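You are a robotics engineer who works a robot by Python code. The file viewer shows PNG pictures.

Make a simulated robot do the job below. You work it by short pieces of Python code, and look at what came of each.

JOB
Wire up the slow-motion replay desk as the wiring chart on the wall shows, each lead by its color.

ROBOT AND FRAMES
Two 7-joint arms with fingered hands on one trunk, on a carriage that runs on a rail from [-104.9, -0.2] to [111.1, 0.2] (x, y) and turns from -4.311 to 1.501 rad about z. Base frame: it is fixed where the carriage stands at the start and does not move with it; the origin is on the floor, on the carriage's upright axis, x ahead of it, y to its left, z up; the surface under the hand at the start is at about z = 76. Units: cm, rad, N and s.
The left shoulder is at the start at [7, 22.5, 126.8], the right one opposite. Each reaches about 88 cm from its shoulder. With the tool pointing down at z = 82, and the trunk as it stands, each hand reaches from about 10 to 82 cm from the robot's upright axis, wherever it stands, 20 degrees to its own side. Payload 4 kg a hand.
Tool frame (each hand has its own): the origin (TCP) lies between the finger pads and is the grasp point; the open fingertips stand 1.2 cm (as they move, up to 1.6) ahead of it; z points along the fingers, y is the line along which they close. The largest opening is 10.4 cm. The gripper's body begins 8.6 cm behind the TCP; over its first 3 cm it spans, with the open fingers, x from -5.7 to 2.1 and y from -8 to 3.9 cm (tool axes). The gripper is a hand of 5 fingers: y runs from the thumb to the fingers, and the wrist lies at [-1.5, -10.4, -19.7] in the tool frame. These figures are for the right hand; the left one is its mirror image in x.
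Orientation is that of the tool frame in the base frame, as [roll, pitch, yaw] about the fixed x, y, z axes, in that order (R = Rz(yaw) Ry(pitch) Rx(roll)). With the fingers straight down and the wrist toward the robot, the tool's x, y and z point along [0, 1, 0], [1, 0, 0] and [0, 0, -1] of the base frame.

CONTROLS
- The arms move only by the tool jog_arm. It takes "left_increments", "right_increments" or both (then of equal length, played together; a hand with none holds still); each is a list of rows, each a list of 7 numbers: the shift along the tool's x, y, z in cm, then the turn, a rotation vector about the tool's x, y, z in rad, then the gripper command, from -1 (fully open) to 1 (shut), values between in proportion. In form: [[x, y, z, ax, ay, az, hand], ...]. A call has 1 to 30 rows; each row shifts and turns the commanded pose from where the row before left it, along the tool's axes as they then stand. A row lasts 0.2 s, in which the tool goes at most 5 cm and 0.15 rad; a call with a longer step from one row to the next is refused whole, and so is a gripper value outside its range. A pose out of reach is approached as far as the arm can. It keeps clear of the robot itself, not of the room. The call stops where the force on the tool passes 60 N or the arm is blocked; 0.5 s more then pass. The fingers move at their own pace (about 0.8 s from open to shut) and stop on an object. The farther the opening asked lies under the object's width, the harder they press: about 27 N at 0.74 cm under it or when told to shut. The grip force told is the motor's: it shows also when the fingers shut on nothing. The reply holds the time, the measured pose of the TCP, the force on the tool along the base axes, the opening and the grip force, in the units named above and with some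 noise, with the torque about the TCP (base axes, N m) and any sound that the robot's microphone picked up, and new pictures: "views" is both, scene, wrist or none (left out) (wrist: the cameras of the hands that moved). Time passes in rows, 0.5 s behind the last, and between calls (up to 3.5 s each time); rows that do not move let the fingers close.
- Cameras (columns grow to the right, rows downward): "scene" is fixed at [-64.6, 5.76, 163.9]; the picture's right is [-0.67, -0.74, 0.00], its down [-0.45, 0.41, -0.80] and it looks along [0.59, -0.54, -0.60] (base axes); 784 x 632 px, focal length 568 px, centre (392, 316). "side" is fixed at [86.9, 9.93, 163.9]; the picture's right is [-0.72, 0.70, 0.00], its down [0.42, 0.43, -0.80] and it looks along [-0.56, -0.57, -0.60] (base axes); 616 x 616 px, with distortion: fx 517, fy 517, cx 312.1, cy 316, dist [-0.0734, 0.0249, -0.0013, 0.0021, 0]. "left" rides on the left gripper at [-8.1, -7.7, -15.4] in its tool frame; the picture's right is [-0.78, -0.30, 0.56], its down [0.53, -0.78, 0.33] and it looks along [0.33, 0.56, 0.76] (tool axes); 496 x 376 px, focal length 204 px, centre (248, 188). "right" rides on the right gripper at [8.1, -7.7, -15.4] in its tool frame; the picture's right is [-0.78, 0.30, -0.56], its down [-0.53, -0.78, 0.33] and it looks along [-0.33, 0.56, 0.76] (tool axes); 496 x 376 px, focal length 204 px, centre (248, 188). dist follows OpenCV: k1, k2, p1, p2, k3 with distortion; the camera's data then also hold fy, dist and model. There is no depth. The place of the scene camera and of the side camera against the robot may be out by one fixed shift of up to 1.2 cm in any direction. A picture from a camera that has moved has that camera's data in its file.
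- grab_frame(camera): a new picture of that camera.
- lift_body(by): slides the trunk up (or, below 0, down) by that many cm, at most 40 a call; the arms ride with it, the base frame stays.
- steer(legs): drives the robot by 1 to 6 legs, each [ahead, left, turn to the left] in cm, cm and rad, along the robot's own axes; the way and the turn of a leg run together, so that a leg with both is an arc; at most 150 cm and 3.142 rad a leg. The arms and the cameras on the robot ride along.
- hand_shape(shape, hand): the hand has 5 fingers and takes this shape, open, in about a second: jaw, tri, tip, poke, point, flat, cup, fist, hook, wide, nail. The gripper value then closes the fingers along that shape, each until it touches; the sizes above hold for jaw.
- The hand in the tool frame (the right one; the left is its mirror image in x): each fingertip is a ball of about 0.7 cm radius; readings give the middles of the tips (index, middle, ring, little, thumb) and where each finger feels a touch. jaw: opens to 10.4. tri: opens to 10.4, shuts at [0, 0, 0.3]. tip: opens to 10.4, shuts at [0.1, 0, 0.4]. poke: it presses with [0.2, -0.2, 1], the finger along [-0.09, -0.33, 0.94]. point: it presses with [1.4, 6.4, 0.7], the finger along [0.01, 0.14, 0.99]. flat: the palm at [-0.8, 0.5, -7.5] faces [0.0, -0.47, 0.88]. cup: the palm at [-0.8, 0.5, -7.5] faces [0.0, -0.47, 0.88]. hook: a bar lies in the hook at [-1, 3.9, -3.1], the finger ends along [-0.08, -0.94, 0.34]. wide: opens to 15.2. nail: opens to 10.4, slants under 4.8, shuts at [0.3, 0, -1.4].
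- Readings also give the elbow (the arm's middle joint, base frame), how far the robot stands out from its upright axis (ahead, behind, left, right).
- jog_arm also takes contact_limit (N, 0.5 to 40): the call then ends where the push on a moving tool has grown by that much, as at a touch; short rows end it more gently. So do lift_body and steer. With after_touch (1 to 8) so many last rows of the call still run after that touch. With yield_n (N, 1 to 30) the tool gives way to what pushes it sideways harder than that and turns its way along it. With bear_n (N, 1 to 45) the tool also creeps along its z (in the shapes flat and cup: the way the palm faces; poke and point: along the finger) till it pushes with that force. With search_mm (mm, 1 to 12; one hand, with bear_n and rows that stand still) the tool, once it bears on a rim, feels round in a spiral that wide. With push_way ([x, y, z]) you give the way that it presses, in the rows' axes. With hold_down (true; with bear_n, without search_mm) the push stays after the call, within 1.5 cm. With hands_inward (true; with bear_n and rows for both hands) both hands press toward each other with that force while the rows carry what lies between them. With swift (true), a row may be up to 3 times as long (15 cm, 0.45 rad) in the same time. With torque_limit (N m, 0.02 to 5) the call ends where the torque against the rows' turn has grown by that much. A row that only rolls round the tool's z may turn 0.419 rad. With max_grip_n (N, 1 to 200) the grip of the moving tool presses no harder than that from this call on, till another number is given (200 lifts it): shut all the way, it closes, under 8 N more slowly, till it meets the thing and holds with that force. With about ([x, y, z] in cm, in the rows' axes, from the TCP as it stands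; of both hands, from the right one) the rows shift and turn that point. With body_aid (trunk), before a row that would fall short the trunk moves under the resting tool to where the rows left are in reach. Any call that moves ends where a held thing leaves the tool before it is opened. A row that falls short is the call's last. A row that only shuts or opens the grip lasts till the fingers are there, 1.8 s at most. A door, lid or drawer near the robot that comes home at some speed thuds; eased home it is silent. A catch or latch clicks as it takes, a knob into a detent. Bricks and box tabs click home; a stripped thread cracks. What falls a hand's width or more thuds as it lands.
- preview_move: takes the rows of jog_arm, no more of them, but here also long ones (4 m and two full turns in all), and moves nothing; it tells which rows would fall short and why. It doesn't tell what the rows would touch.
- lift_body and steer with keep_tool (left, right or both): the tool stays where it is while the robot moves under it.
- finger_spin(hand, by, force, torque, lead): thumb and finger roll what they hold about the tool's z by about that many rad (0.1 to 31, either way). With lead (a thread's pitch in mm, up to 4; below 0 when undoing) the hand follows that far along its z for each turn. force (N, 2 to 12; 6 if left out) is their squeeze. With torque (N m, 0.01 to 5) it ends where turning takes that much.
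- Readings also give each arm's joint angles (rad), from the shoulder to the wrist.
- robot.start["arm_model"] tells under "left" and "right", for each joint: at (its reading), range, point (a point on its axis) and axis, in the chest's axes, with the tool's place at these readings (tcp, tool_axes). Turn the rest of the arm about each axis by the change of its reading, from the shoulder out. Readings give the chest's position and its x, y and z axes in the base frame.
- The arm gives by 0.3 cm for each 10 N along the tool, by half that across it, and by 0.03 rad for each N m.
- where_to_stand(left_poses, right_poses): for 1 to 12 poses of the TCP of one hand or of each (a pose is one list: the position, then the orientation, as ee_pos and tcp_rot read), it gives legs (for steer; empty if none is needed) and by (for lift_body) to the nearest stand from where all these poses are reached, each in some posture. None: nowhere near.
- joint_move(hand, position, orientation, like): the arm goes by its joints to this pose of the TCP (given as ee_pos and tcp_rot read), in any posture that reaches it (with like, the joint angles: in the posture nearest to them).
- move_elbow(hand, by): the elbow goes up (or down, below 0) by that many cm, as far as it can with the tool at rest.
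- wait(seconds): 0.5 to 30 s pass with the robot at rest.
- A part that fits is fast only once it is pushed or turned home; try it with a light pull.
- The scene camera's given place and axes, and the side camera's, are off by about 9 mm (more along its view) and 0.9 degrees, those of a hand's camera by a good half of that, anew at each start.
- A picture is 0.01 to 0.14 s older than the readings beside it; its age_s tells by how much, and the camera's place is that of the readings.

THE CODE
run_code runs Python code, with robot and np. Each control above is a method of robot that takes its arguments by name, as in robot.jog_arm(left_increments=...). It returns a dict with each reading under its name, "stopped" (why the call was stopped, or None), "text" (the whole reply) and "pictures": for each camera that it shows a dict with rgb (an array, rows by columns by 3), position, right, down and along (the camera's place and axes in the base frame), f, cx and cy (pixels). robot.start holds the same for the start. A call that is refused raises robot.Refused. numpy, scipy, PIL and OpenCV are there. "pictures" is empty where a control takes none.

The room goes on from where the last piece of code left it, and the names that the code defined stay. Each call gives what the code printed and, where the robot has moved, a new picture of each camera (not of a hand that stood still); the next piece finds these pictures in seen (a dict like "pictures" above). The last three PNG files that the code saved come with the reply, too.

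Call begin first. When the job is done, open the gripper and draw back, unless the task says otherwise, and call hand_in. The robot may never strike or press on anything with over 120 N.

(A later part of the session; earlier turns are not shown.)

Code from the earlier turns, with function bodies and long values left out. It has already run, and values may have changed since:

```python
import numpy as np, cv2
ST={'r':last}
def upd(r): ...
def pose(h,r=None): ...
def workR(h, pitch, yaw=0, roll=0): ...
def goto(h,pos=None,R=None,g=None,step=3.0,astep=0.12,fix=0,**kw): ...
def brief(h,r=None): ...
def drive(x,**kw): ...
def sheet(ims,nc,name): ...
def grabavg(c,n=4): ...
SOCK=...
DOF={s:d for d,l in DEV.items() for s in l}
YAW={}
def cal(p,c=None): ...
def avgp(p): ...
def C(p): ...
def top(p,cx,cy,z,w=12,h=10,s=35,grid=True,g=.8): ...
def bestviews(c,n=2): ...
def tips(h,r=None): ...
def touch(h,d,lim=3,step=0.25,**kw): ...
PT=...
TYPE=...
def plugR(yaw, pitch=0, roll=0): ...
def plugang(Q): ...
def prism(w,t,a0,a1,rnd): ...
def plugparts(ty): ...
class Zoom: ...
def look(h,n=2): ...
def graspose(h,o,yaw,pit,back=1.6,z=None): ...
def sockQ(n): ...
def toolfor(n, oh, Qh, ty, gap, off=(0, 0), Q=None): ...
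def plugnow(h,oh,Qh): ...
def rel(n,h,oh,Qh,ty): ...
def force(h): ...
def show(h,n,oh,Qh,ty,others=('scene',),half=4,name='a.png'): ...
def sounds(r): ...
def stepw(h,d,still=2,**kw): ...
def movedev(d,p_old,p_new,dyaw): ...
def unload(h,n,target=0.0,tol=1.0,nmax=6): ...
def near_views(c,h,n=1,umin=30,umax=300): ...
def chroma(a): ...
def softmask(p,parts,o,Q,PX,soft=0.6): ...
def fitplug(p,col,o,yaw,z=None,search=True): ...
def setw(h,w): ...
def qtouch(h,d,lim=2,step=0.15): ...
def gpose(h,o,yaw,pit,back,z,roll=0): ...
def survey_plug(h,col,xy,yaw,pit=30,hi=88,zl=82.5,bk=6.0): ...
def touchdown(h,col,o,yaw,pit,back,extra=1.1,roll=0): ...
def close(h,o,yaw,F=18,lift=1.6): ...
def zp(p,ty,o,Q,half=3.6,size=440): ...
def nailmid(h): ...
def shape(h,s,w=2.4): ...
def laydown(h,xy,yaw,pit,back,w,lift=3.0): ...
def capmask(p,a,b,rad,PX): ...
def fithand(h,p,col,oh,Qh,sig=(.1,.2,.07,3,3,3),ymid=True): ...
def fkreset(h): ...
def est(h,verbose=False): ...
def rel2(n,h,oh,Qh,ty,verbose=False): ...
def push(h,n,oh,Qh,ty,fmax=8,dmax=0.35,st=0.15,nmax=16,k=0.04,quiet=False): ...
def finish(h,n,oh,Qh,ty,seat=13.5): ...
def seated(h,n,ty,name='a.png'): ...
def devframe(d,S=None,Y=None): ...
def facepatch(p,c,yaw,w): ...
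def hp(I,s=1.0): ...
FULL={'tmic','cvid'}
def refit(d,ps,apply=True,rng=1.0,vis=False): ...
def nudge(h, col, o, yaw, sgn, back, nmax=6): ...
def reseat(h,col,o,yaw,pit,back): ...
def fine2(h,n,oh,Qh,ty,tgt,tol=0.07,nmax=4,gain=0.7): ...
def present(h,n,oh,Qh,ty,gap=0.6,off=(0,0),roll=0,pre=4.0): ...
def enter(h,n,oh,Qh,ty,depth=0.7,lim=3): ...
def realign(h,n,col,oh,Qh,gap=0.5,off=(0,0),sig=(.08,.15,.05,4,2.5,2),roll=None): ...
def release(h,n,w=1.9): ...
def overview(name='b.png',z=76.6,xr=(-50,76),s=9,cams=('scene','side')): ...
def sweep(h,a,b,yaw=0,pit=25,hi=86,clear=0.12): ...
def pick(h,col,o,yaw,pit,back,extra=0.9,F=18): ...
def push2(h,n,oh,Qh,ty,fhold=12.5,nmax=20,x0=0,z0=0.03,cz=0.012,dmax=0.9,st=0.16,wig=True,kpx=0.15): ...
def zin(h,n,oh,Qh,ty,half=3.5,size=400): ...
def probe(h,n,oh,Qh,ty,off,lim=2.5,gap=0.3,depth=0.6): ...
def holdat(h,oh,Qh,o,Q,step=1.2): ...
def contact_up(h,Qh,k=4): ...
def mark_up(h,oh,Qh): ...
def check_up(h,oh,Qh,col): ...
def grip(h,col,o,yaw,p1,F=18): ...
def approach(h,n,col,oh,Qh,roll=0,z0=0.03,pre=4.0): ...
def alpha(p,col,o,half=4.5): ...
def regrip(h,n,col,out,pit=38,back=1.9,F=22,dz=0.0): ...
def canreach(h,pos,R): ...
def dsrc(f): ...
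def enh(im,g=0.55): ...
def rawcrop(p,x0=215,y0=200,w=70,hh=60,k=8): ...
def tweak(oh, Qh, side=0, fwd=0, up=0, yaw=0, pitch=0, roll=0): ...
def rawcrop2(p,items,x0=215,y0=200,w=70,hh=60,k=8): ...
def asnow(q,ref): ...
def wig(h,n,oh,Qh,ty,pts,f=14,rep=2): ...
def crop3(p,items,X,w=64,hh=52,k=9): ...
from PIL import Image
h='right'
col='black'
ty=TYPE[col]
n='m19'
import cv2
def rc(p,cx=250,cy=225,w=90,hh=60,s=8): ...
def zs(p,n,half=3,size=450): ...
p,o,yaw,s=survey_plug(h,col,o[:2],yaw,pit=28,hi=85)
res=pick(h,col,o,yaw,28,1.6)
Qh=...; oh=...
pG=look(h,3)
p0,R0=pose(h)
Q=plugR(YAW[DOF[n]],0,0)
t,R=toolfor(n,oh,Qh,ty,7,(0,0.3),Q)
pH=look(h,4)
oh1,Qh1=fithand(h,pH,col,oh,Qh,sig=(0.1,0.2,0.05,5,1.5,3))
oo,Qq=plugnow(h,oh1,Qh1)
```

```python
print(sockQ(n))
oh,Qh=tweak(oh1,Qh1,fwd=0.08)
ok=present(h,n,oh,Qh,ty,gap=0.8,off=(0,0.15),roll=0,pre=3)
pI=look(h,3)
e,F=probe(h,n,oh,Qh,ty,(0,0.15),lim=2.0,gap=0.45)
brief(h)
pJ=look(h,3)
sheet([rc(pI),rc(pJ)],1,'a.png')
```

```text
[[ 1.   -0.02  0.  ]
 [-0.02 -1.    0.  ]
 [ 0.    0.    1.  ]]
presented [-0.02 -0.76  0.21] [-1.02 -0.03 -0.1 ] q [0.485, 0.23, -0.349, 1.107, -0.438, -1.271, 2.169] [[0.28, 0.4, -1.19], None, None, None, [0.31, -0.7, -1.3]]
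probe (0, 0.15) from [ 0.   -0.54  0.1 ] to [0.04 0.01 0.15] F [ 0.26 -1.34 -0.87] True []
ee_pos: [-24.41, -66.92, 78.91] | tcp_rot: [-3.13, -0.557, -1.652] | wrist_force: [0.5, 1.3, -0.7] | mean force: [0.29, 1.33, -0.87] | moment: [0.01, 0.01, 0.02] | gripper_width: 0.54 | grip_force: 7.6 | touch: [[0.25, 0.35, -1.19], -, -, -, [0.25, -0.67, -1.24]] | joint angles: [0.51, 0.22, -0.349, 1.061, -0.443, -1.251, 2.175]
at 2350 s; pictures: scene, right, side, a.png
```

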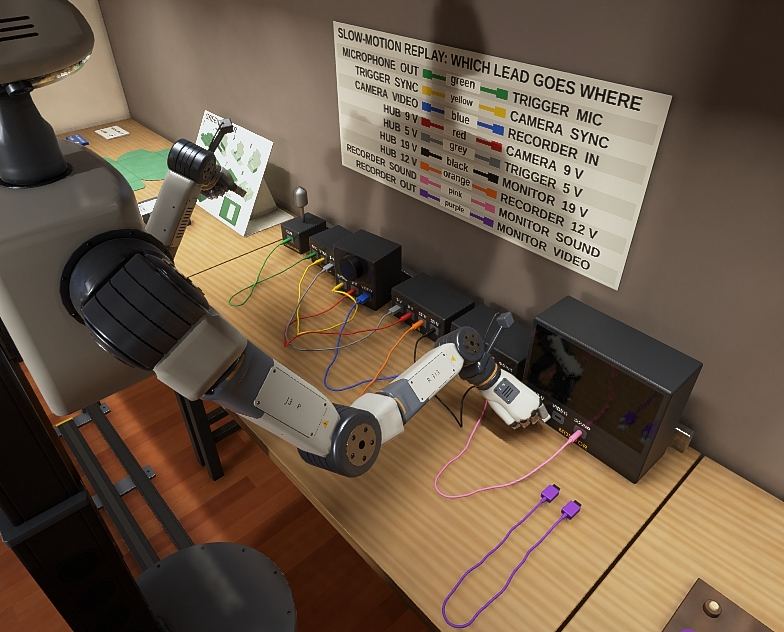

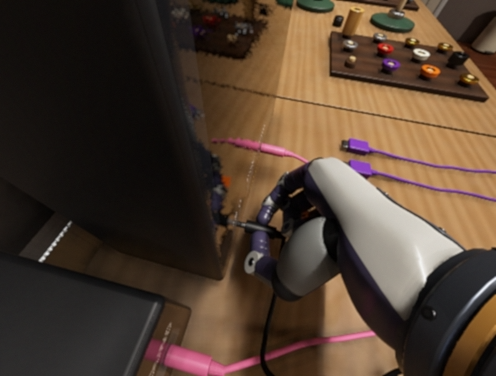

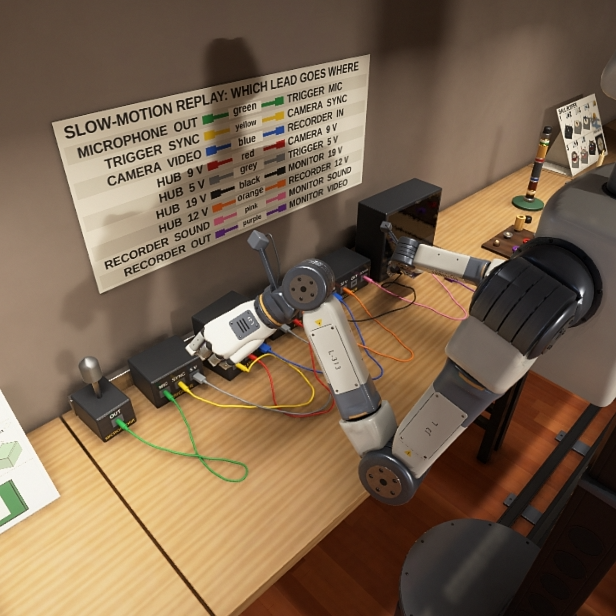

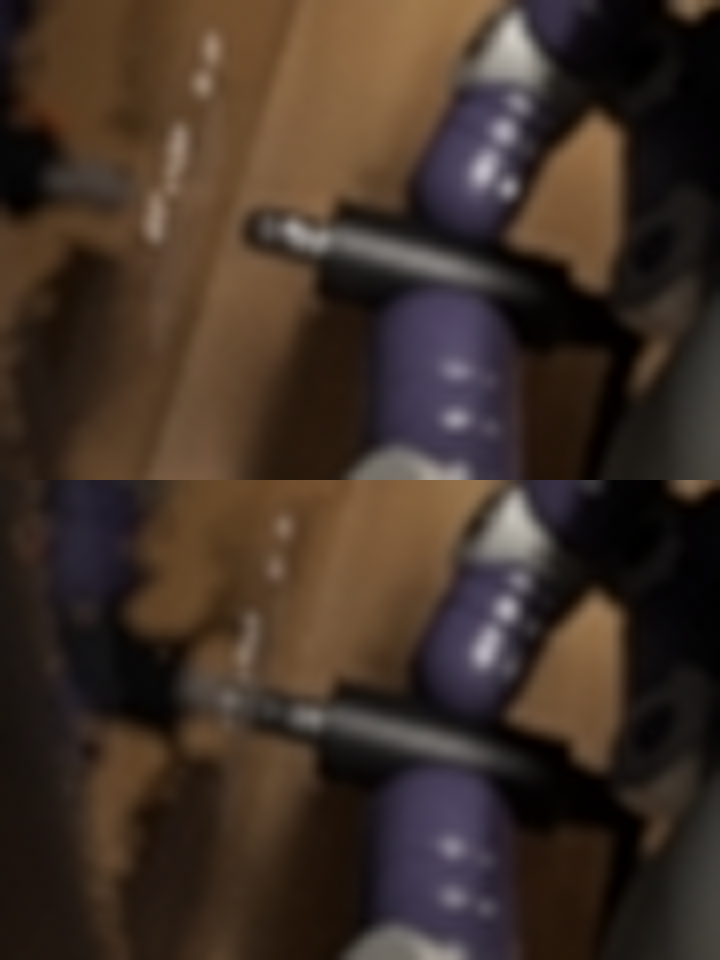

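```python
out=[]
for off in [(0,-0.02),(0,-0.2),(0.2,0.0),(-0.2,0.0)]:
    e,F=probe(h,n,oh,Qh,ty,off,lim=2.0,gap=0.35)
    out.append((off,round(e[1]+0.05*F[1],2)))
    if e[1]>0.3: break
print(out); brief(h)
pK=look(h,3); sheet([rc(pJ),rc(pK)],1,'a.png')
```

```text
probe (0, -0.02) from [ 0.02 -0.32 -0.02] to [ 0.04  0.03 -0.04] F [ 1.1  -0.04 -0.04] True []
probe (0, -0.2) from [-0.04 -0.35 -0.21] to [0.13 0.08 0.  ] F [-0.38  0.53  0.5 ] True []
probe (0.2, 0.0) from [ 0.14 -0.41 -0.03] to [ 0.12  0.07 -0.04] F [-0.56 -0.64 -0.15] True []
probe (-0.2, 0.0) from [-0.23 -0.38 -0.01] to [-0.07 -0.02 -0.08] F [ 1.16 -2.09 -0.33] True []
[((0, -0.02), np.float64(0.03)), ((0, -0.2), np.float64(0.1)), ((0.2, 0.0), np.float64(0.04)), ((-0.2, 0.0), np.float64(-0.13))]
ee_pos: [-24.53, -66.78, 78.67] | tcp_rot: [-3.121, -0.563, -1.655] | wrist_force: [2.3, 0.7, -0.1] | mean force: [1.2, 2.07, -0.33] | moment: [0.02, 0.02, 0.03] | gripper_width: 0.42 | grip_force: 17.8 | touch: [[0.44, 0.33, -0.95], -, -, -, [0.57, -0.82, -0.88]] | joint angles: [0.504, 0.216, -0.333, 1.056, -0.45, -1.234, 2.173]
at 2368 s; pictures: scene, side, a.png
```

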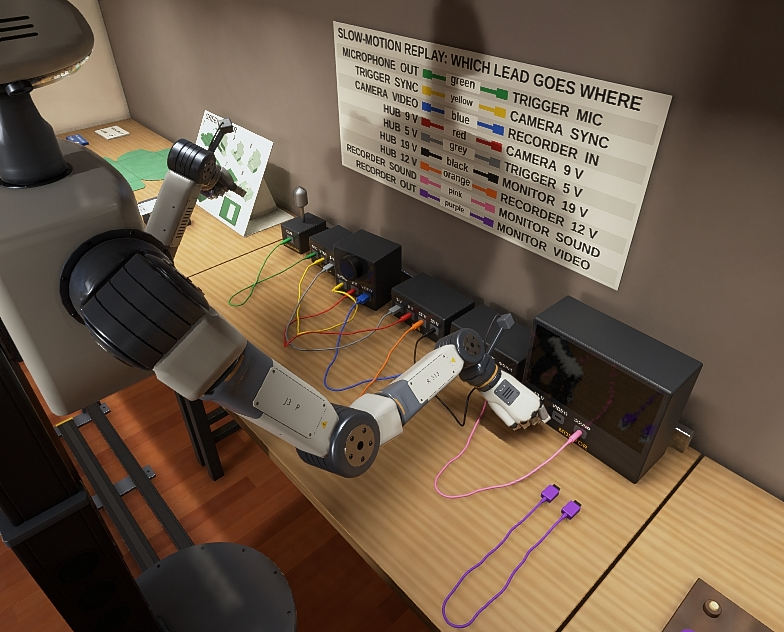

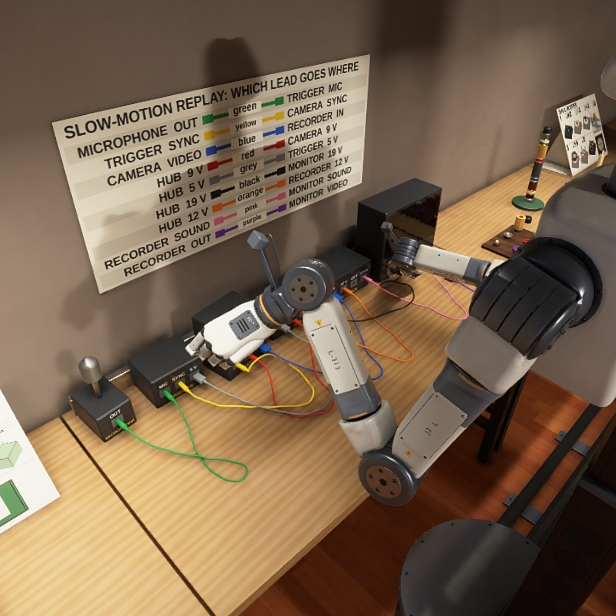

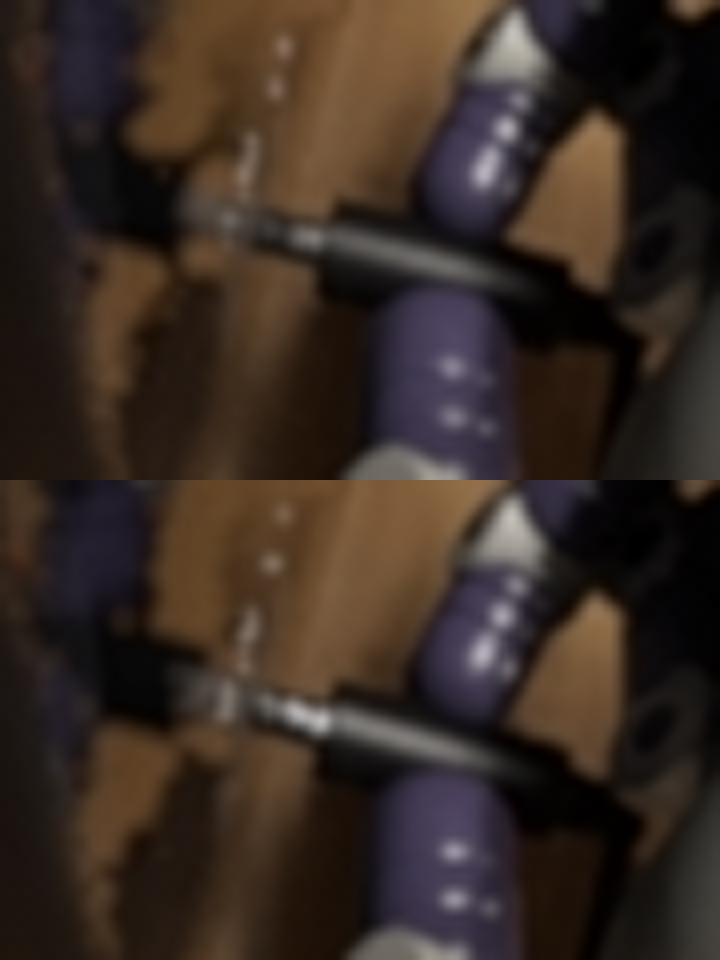

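```python
e,F=probe(h,n,oh,Qh,ty,(0.1,-0.02),lim=2.0,gap=0.35); brief(h)
s=push2(h,n,oh,Qh,ty,fhold=7,wig=False,x0=0.1,z0=-0.02,nmax=10)
brief(h)
pK=look(h,3); sheet([rc(pJ),rc(pK)],1,'a.png')
```

```text
probe (0.1, -0.02) from [ 0.02 -0.33 -0.08] to [ 0.01  0.05 -0.08] F [1.08 0.38 0.42] True []
ee_pos: [-24.5, -66.79, 78.71] | tcp_rot: [-3.121, -0.563, -1.655] | wrist_force: [0.5, 0.4, 1.0] | mean force: [1.07, -0.4, 0.42] | moment: [0.02, -0.01, 0.02] | gripper_width: 0.45 | grip_force: 8.3 | touch: [[0.16, 0.36, -1.04], -, -, -, [0.32, -0.71, -0.95]] | joint angles: [0.506, 0.211, -0.332, 1.054, -0.456, -1.234, 2.173]
[0.03 0.07 -0.14|0.5 -2.2 -0.2] [0.06 0.20 -0.13|0.6 -4.2 -1.1] [0.10 0.25 -0.09|0.4 -4.8 -1.3] [0.13 0.29 -0.06|-0.2 -6.1 -1.4] w 0.47 18.0
ee_pos: [-24.33, -67.05, 78.71] | tcp_rot: [-3.12, -0.559, -1.658] | wrist_force: [-0.2, 5.7, -1.3] | mean force: [-0.06, 6.14, -1.43] | moment: [-0.04, 0.0, 0.02] | gripper_width: 0.47 | grip_force: 18.0 | touch: [[0.28, 0.44, -0.93], -, -, -, [0.17, -0.74, -0.95]] | joint angles: [0.517, 0.204, -0.332, 1.038, -0.457, -1.236, 2.173]
at 2378 s; pictures: scene, side, a.png
```

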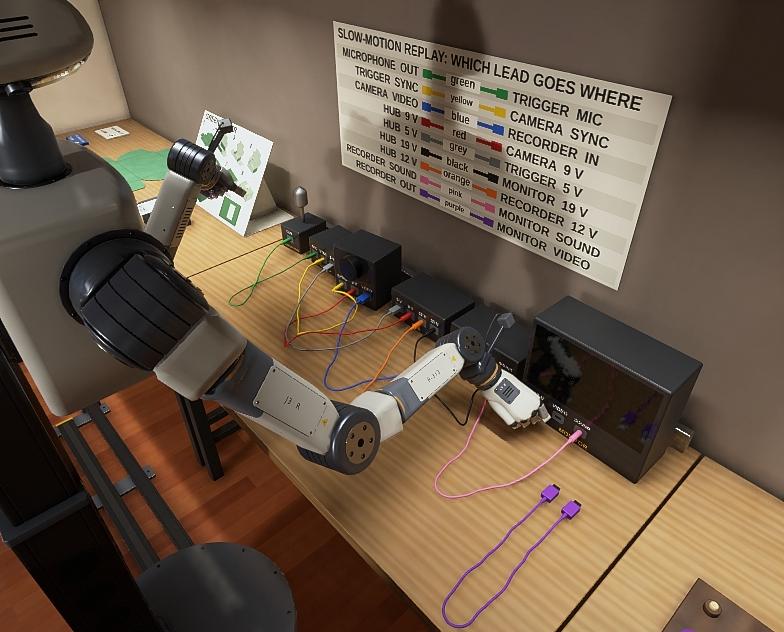

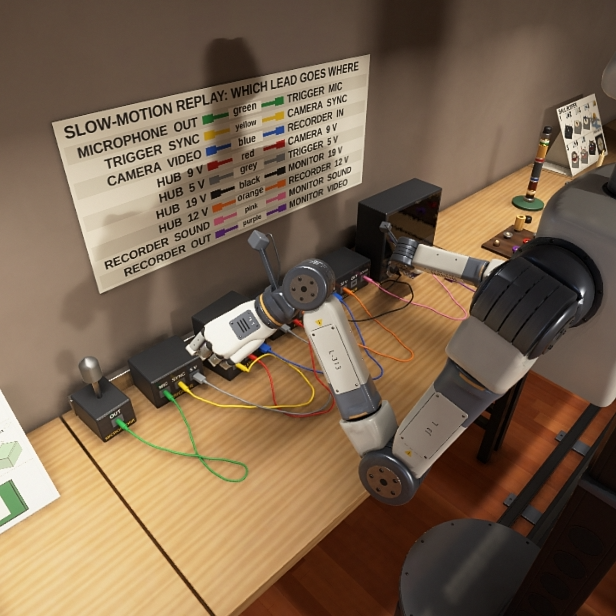

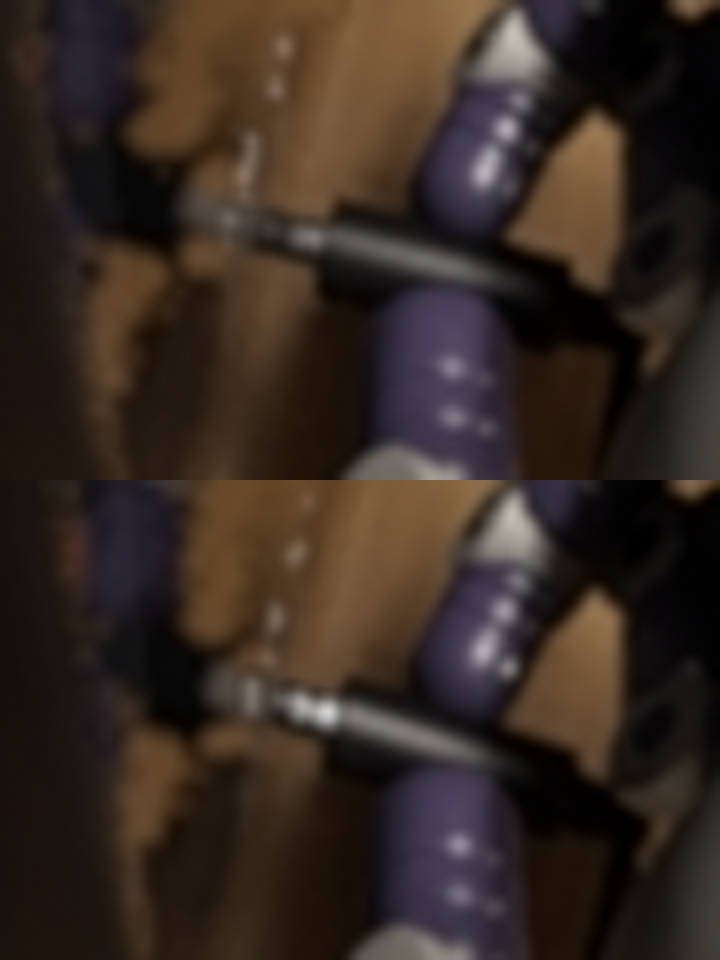

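```python
Qs=sockQ(n)
for k in range(3):
    r=stepw(h,Qs@np.array([0,-0.02,0.12]),3)
    print(rel2(n,h,oh,Qh,ty).round(2),(Qs.T@force(h)).round(1),ST['r']['right_touch'],sounds(r))
oh,Qh=tweak(oh,Qh,up=-0.35)
s=push2(h,n,oh,Qh,ty,fhold=9,wig=False,x0=0.1,z0=0.0,nmax=8,cz=0.008)
brief(h)
pL=look(h,3); sheet([rc(pK),rc(pL)],1,'a.png')
```

```text
[ 0.13  0.29 -0.06] [-0.6 -6.1 -1.6] [[0.19, 0.45, -0.97], None, None, None, [0.22, -0.73, -0.97]] []
[0.09 0.28 0.1 ] [ 0.1 -5.2 -3. ] [[0.27, 0.36, -0.87], None, None, None, [0.38, -0.72, -1.01]] []
[0.03 0.34 0.11] [ 0.6 -4.2 -3. ] [[0.31, 0.34, -1.08], None, None, None, [0.32, -0.68, -1.01]] []
[0.02 0.31 -0.15|-0.1 -5.6 -2.2] [0.05 0.49 -0.07|-0.1 -8.1 -2.7] w 0.41 18.0
ee_pos: [-24.46, -67.3, 78.97] | tcp_rot: [-3.121, -0.557, -1.656] | wrist_force: [0.5, 8.3, -2.9] | mean force: [0.06, 8.1, -2.71] | moment: [-0.06, 0.01, -0.01] | gripper_width: 0.41 | grip_force: 18.0 | touch: [[0.26, 0.44, -0.84], -, -, -, [0.36, -0.73, -1.01]] | joint angles: [0.524, 0.204, -0.328, 1.038, -0.454, -1.241, 2.162]
at 2383 s; pictures: scene, right, side, a.png
```

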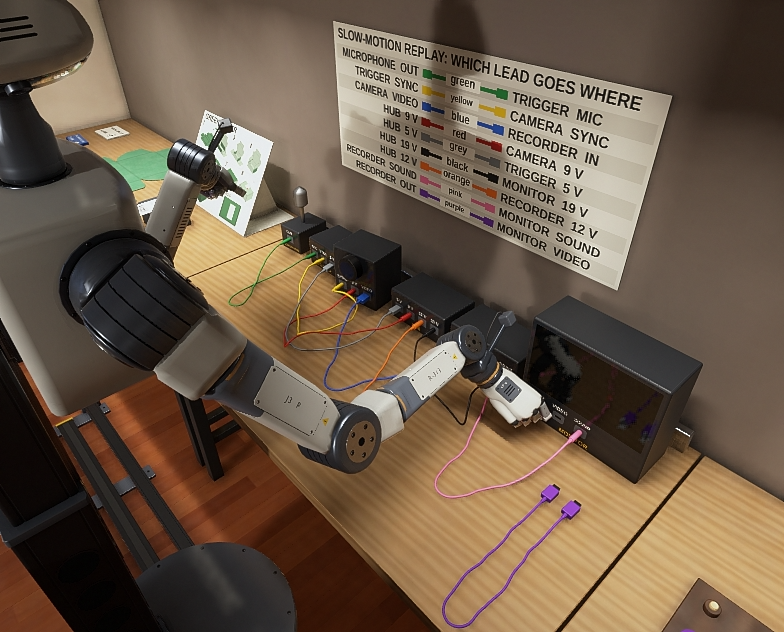

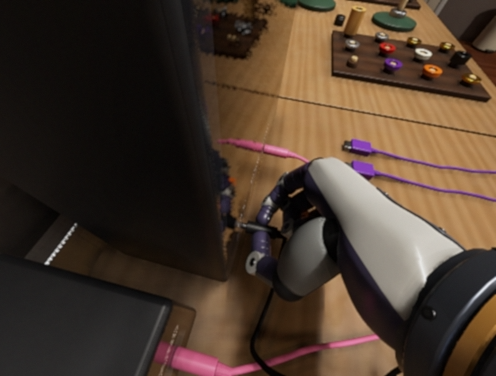

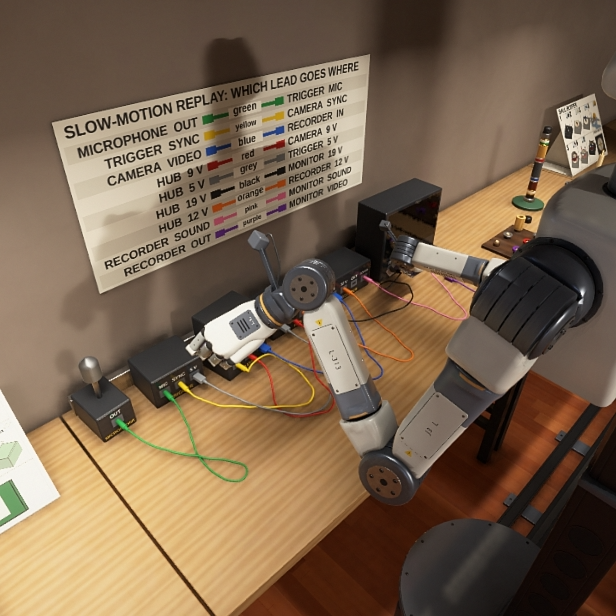

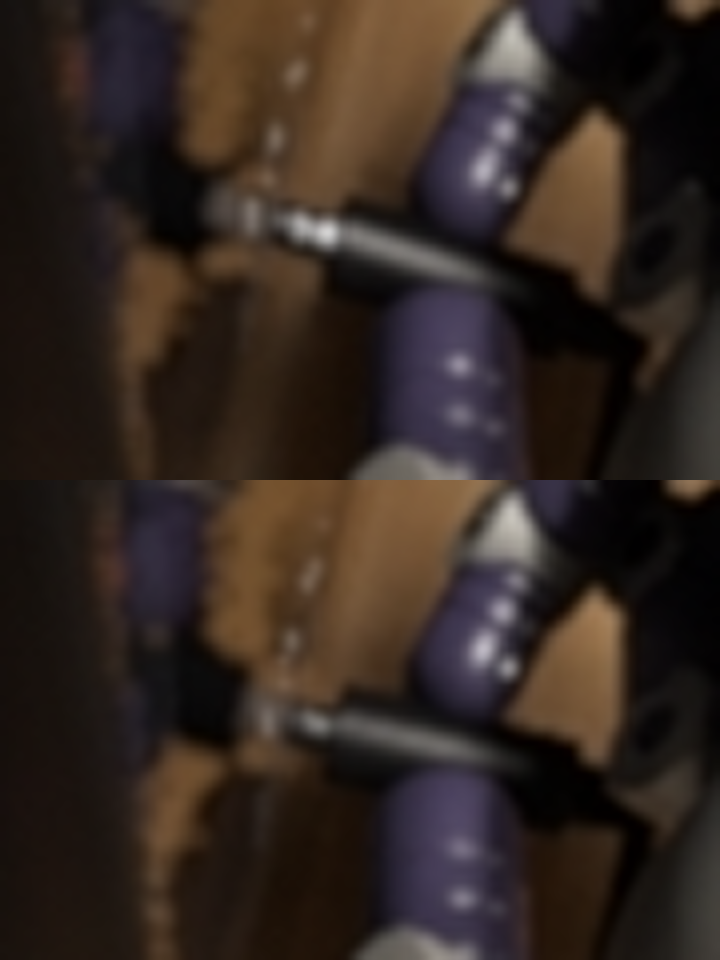

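```python
s=push2(h,n,oh,Qh,ty,fhold=13,wig=False,x0=0.07,z0=-0.1,nmax=12,cz=0.004,dmax=0.8)
brief(h)
pM=look(h,3); sheet([rc(pL),rc(pM)],1,'a.png')
```

```text
[0.08 0.58 -0.04|0.5 -9.5 -2.3] [0.01 0.70 0.01|0.2 -11.9 -1.6] [0.05 0.98 -0.05|0.5 -8.7 -1.3]['heard: snap'] w 0.42 18.5
ee_pos: [-24.48, -67.78, 79.02] | tcp_rot: [-3.124, -0.56, -1.655] | wrist_force: [1.1, 9.5, -0.8] | mean force: [0.68, 8.72, -1.27] | moment: [-0.06, 0.02, 0.03] | gripper_width: 0.42 | grip_force: 18.5 | touch: [[0.27, 0.37, -0.86], -, -, -, [0.33, -0.75, -0.91]] | joint angles: [0.543, 0.199, -0.33, 1.005, -0.457, -1.227, 2.168] | heard: snap
at 2386 s; pictures: scene, right, side, a.png
```

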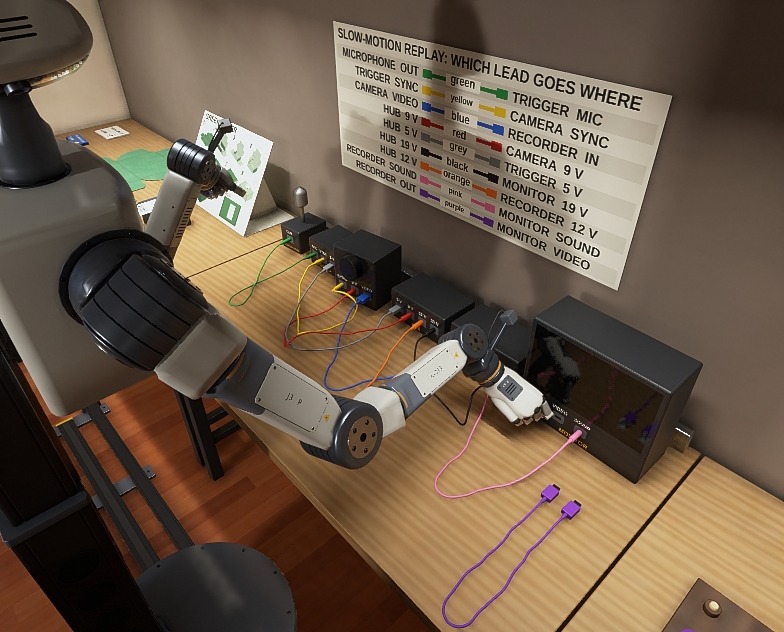

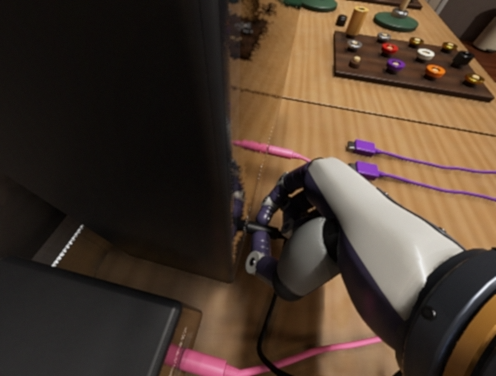

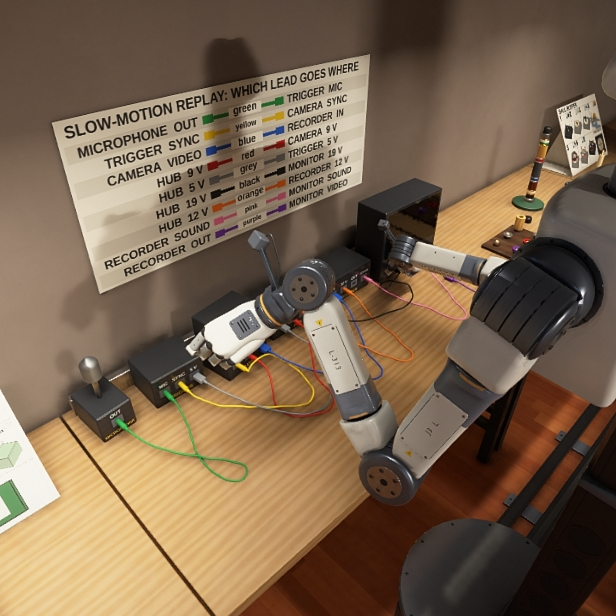

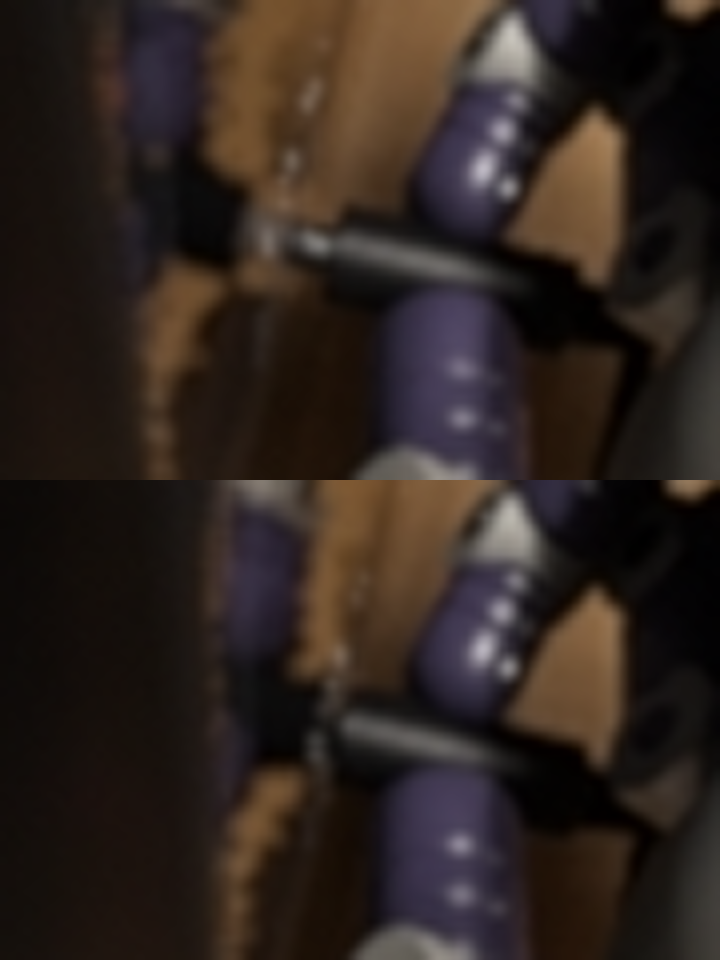

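```python
finish(h,n,oh,Qh,ty,seat=11)
brief(h)
pN=look(h,3)
sheet([enh(Zoom(pN,SOCK['m19'],4,500).im),enh(Zoom(pN,SOCK['mvid'],4,500).im)],2,'a.png')
print(FULL)
```

```text
[0.07 1.05 -0.08|1.9 -9.5 -0.8] [0.06 1.05 -0.03|-0.7 -11.5 -0.6] w 0.43 18.0
pull test [-0.01  2.38 -0.01] moved -0.09 depth 0.64 [] [0.3  0.71 0.26]
ee_pos: [-24.39, -60.59, 84.15] | tcp_rot: [-3.122, -0.562, -1.655] | wrist_force: [0.0, -1.0, 0.2] | moment: [-0.03, 0.04, 0.01] | gripper_width: 1.93 | grip_force: 0.0 | joint angles: [0.316, 0.288, -0.286, 1.51, -0.414, -1.468, 2.059]
{'tsync', 'c9', 'csync', 'mic', 't5', 'rin', 'h5', 'h12', 'cvid', 'tmic', 'rsnd', 'h19', 'r12', 'm19', 'h9', 'msnd'}
at 2401 s; pictures: scene, right, side, a.png
```

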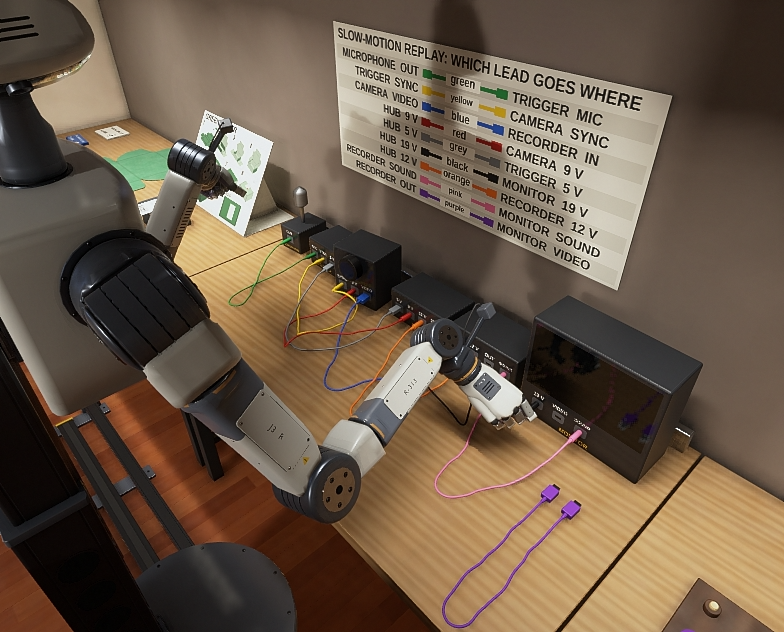

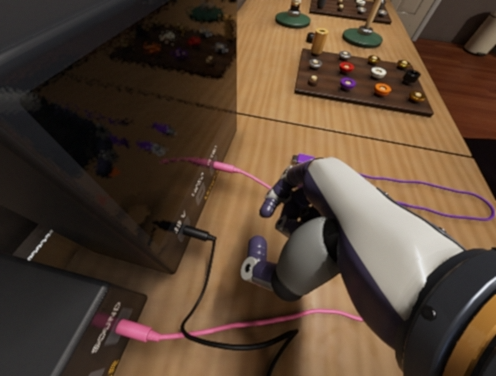

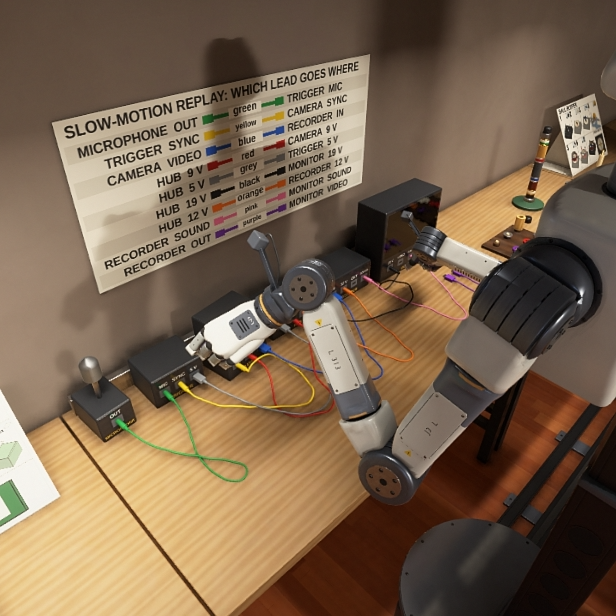

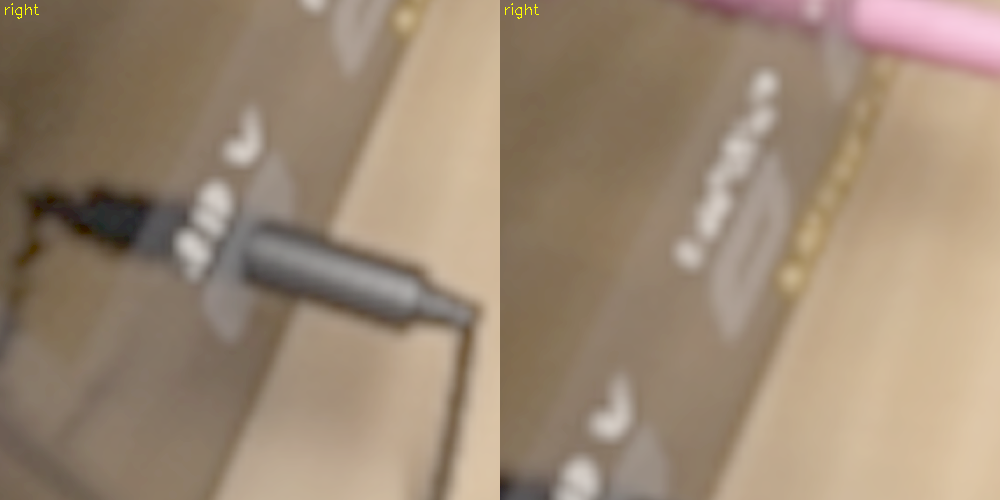

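```python
p0,R0=pose(h)
goto(h,(p0[0],-52,92),workR(h,35,0),step=1.5)
pO=look(h,3)
goto(h,(-36,-46,100),workR(h,40,0),step=2)
pP=look(h,3)
ps=cal(grabavg('scene'))
sheet([cv2.resize(pO['rgb'],None,fx=2,fy=2,interpolation=cv2.INTER_CUBIC)],1,'a.png')
Image.fromarray(cv2.resize(np.ascontiguousarray(ps['rgb'][280:560,350:650]),None,fx=3,fy=3,interpolation=cv2.INTER_CUBIC)).save('b.png')
```

```text
goto off by 0.47 0.004
at 2406 s; pictures: scene, right, side, a.png, b.png
```

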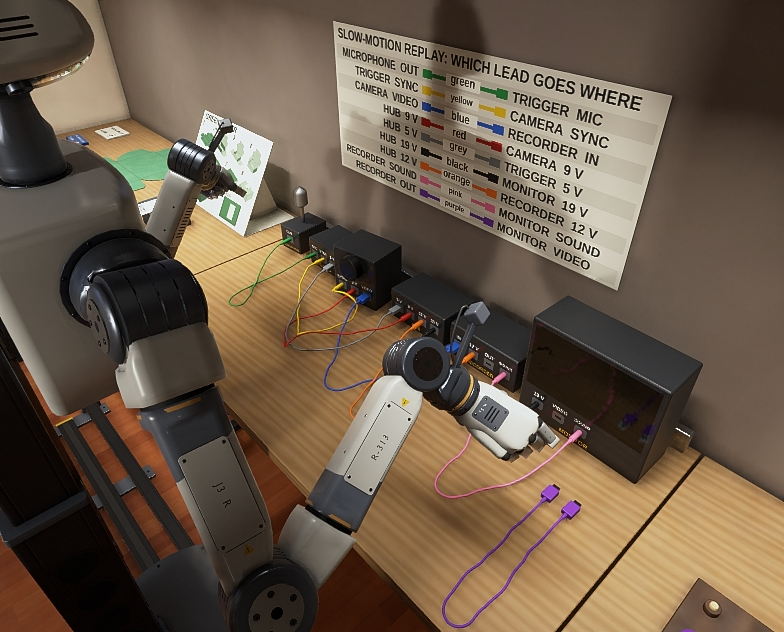

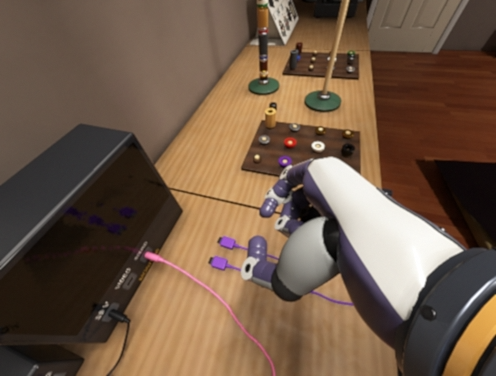

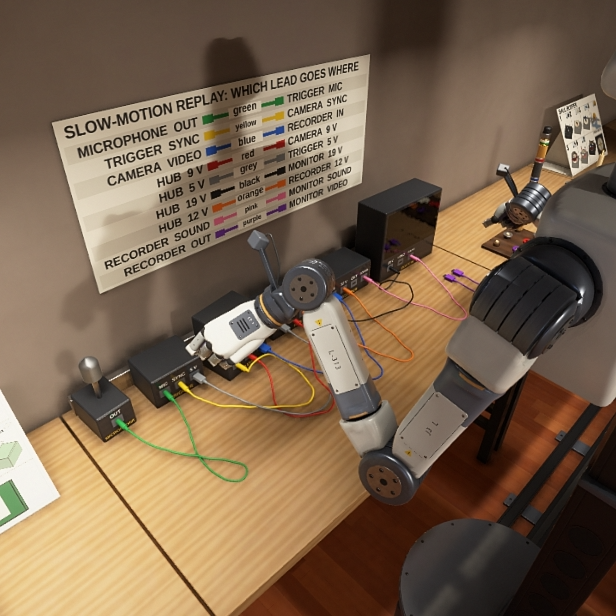

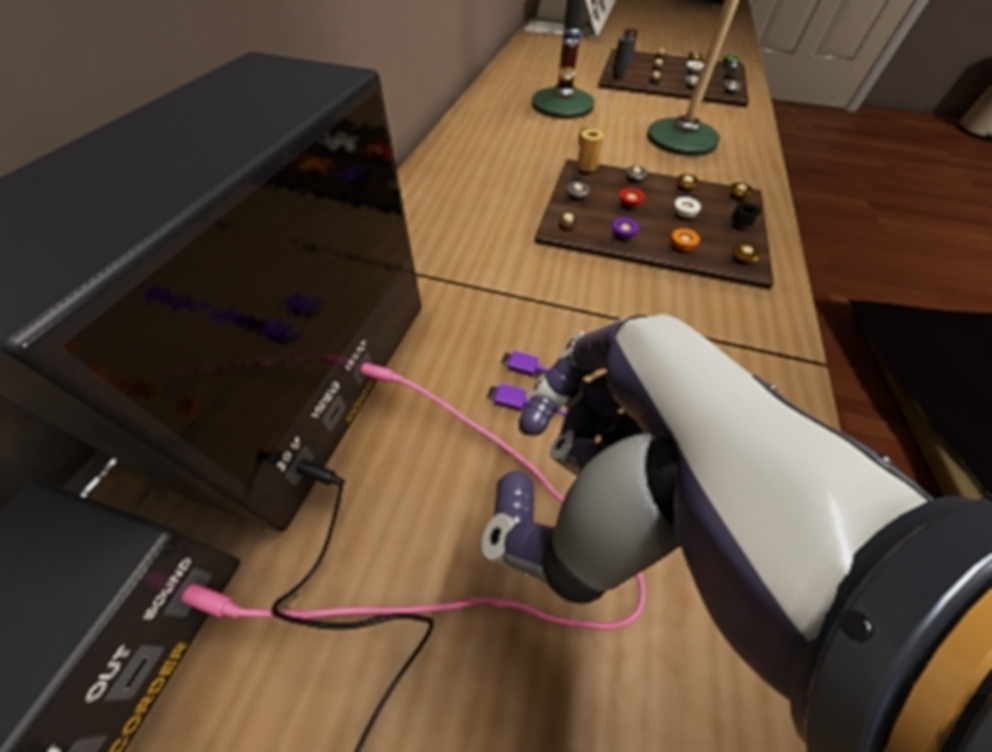

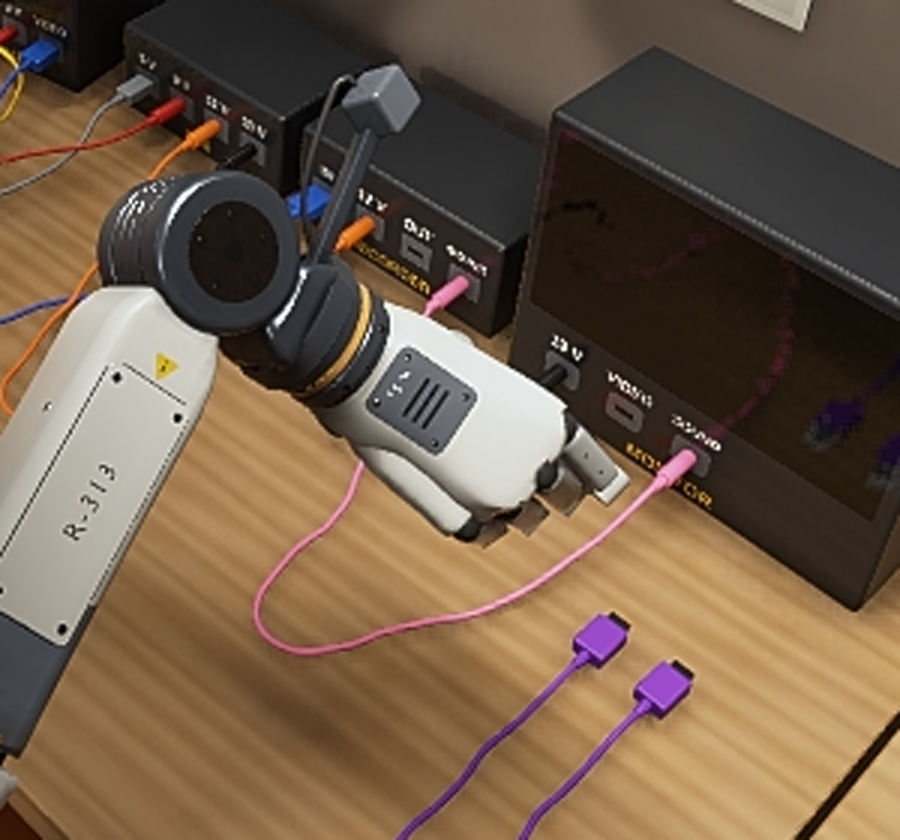

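```python
drive(-2)
col='purple'; ty=TYPE[col]; n='mvid'; print(ty,PT[ty])
shape(h,'tip',3.2)
p,o,yaw,s=survey_plug(h,col,(-37.3,-56.5),0,pit=37)
print(ST['r']['right_joint angles'], ST['r']['right_fingertips'])
sheet([zp(p,ty,o,plugR(yaw),size=500)],1,'a.png')
Image.fromarray(top(p,-38,-54,76.5,w=18,h=16,s=40)).save('b.png')
```

```text
hdmi {'w': 2.0, 't': 1.0, 'L': 2.8, 'pw': 1.4, 'pt': 0.45, 'pl': 0.8, 'rnd': False}
fit [-37.52 -56.52  76.45] -1.5 0.95
[-0.063, 0.358, -0.244, 1.866, -0.494, -1.384, 2.129] [[-0.01, 2.33, 0.43], [-0.79, -0.31, -4.76], [-2.53, -0.73, -5.62], [-3.59, -0.85, -6.26], [-0.01, -2.43, 0.33]]
at 2414 s; pictures: scene, right, left, side, a.png, b.png
```

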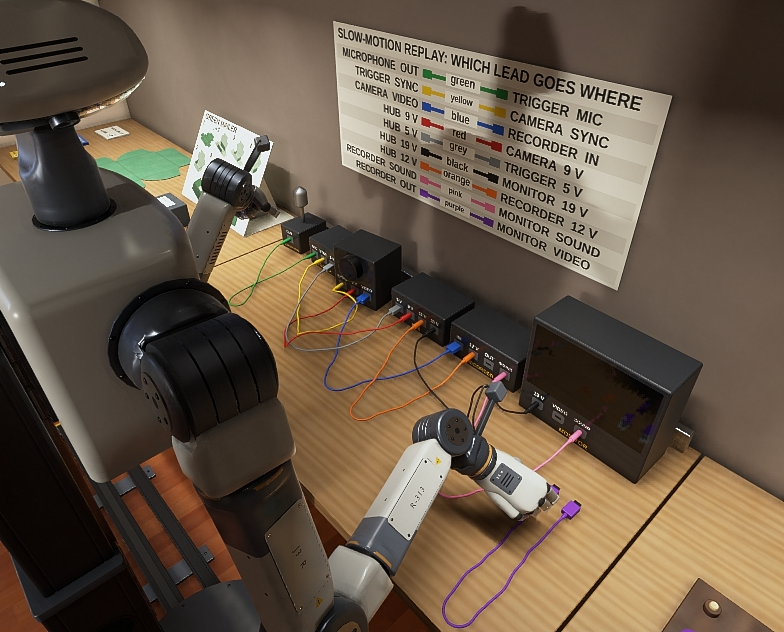

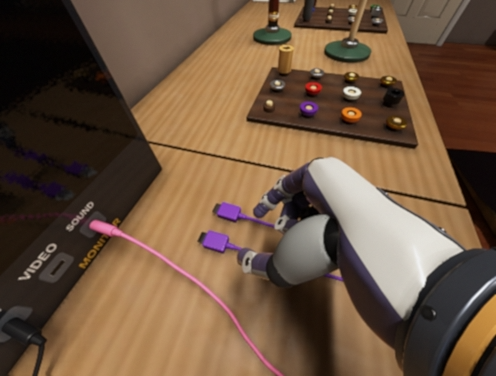

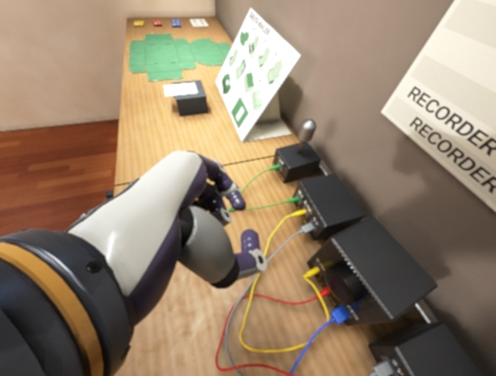

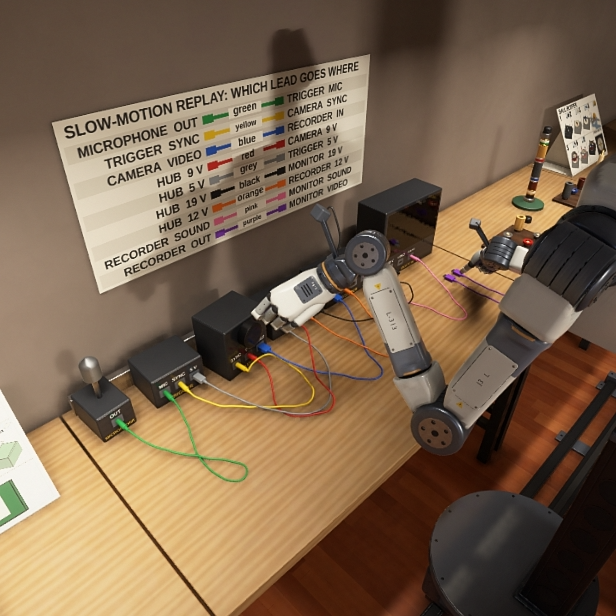

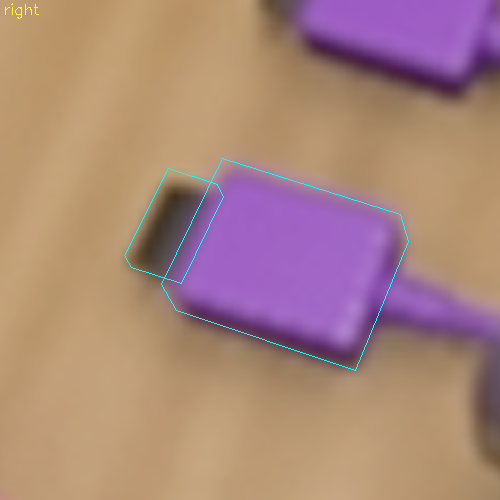

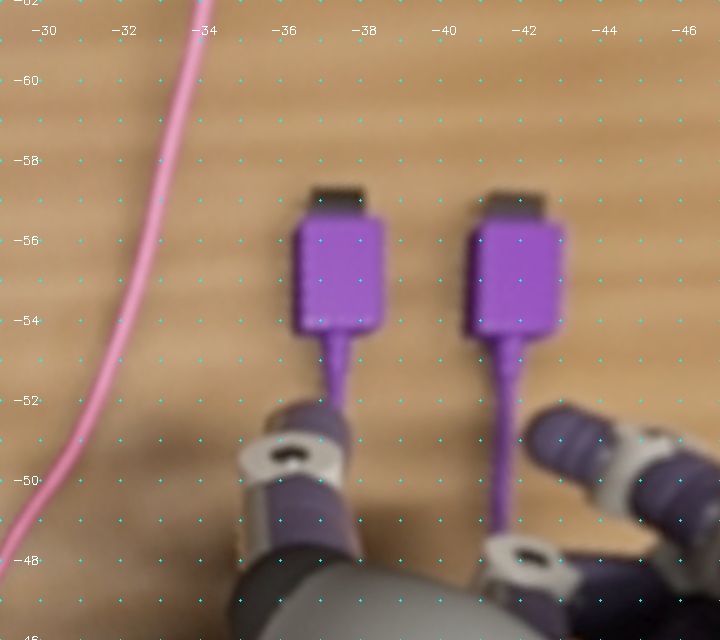

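```python
p1=touchdown(h,col,o,yaw,37,1.6,extra=0.9)
o1,yaw1,s1=fitplug(p1,col,o,yaw); print(o1,yaw1,s1)
sheet([zp(p1,ty,o,plugR(yaw),size=500)],1,'a.png')
```

```text
touch True [None, None, None, None, [-0.46, -2.42, 1.24]] tips rel [[-2.31, -1.48, 0.54], [2.19, -1.68, 0.58]] z [76.99 77.03] q [0.072, 0.288, -0.272, 1.555, -0.541, -1.244, 2.211]
[-37.44 -56.44  76.45] -1.8770196942827004 0.9742228833064606
at 2422 s; pictures: scene, right, side, a.png
```

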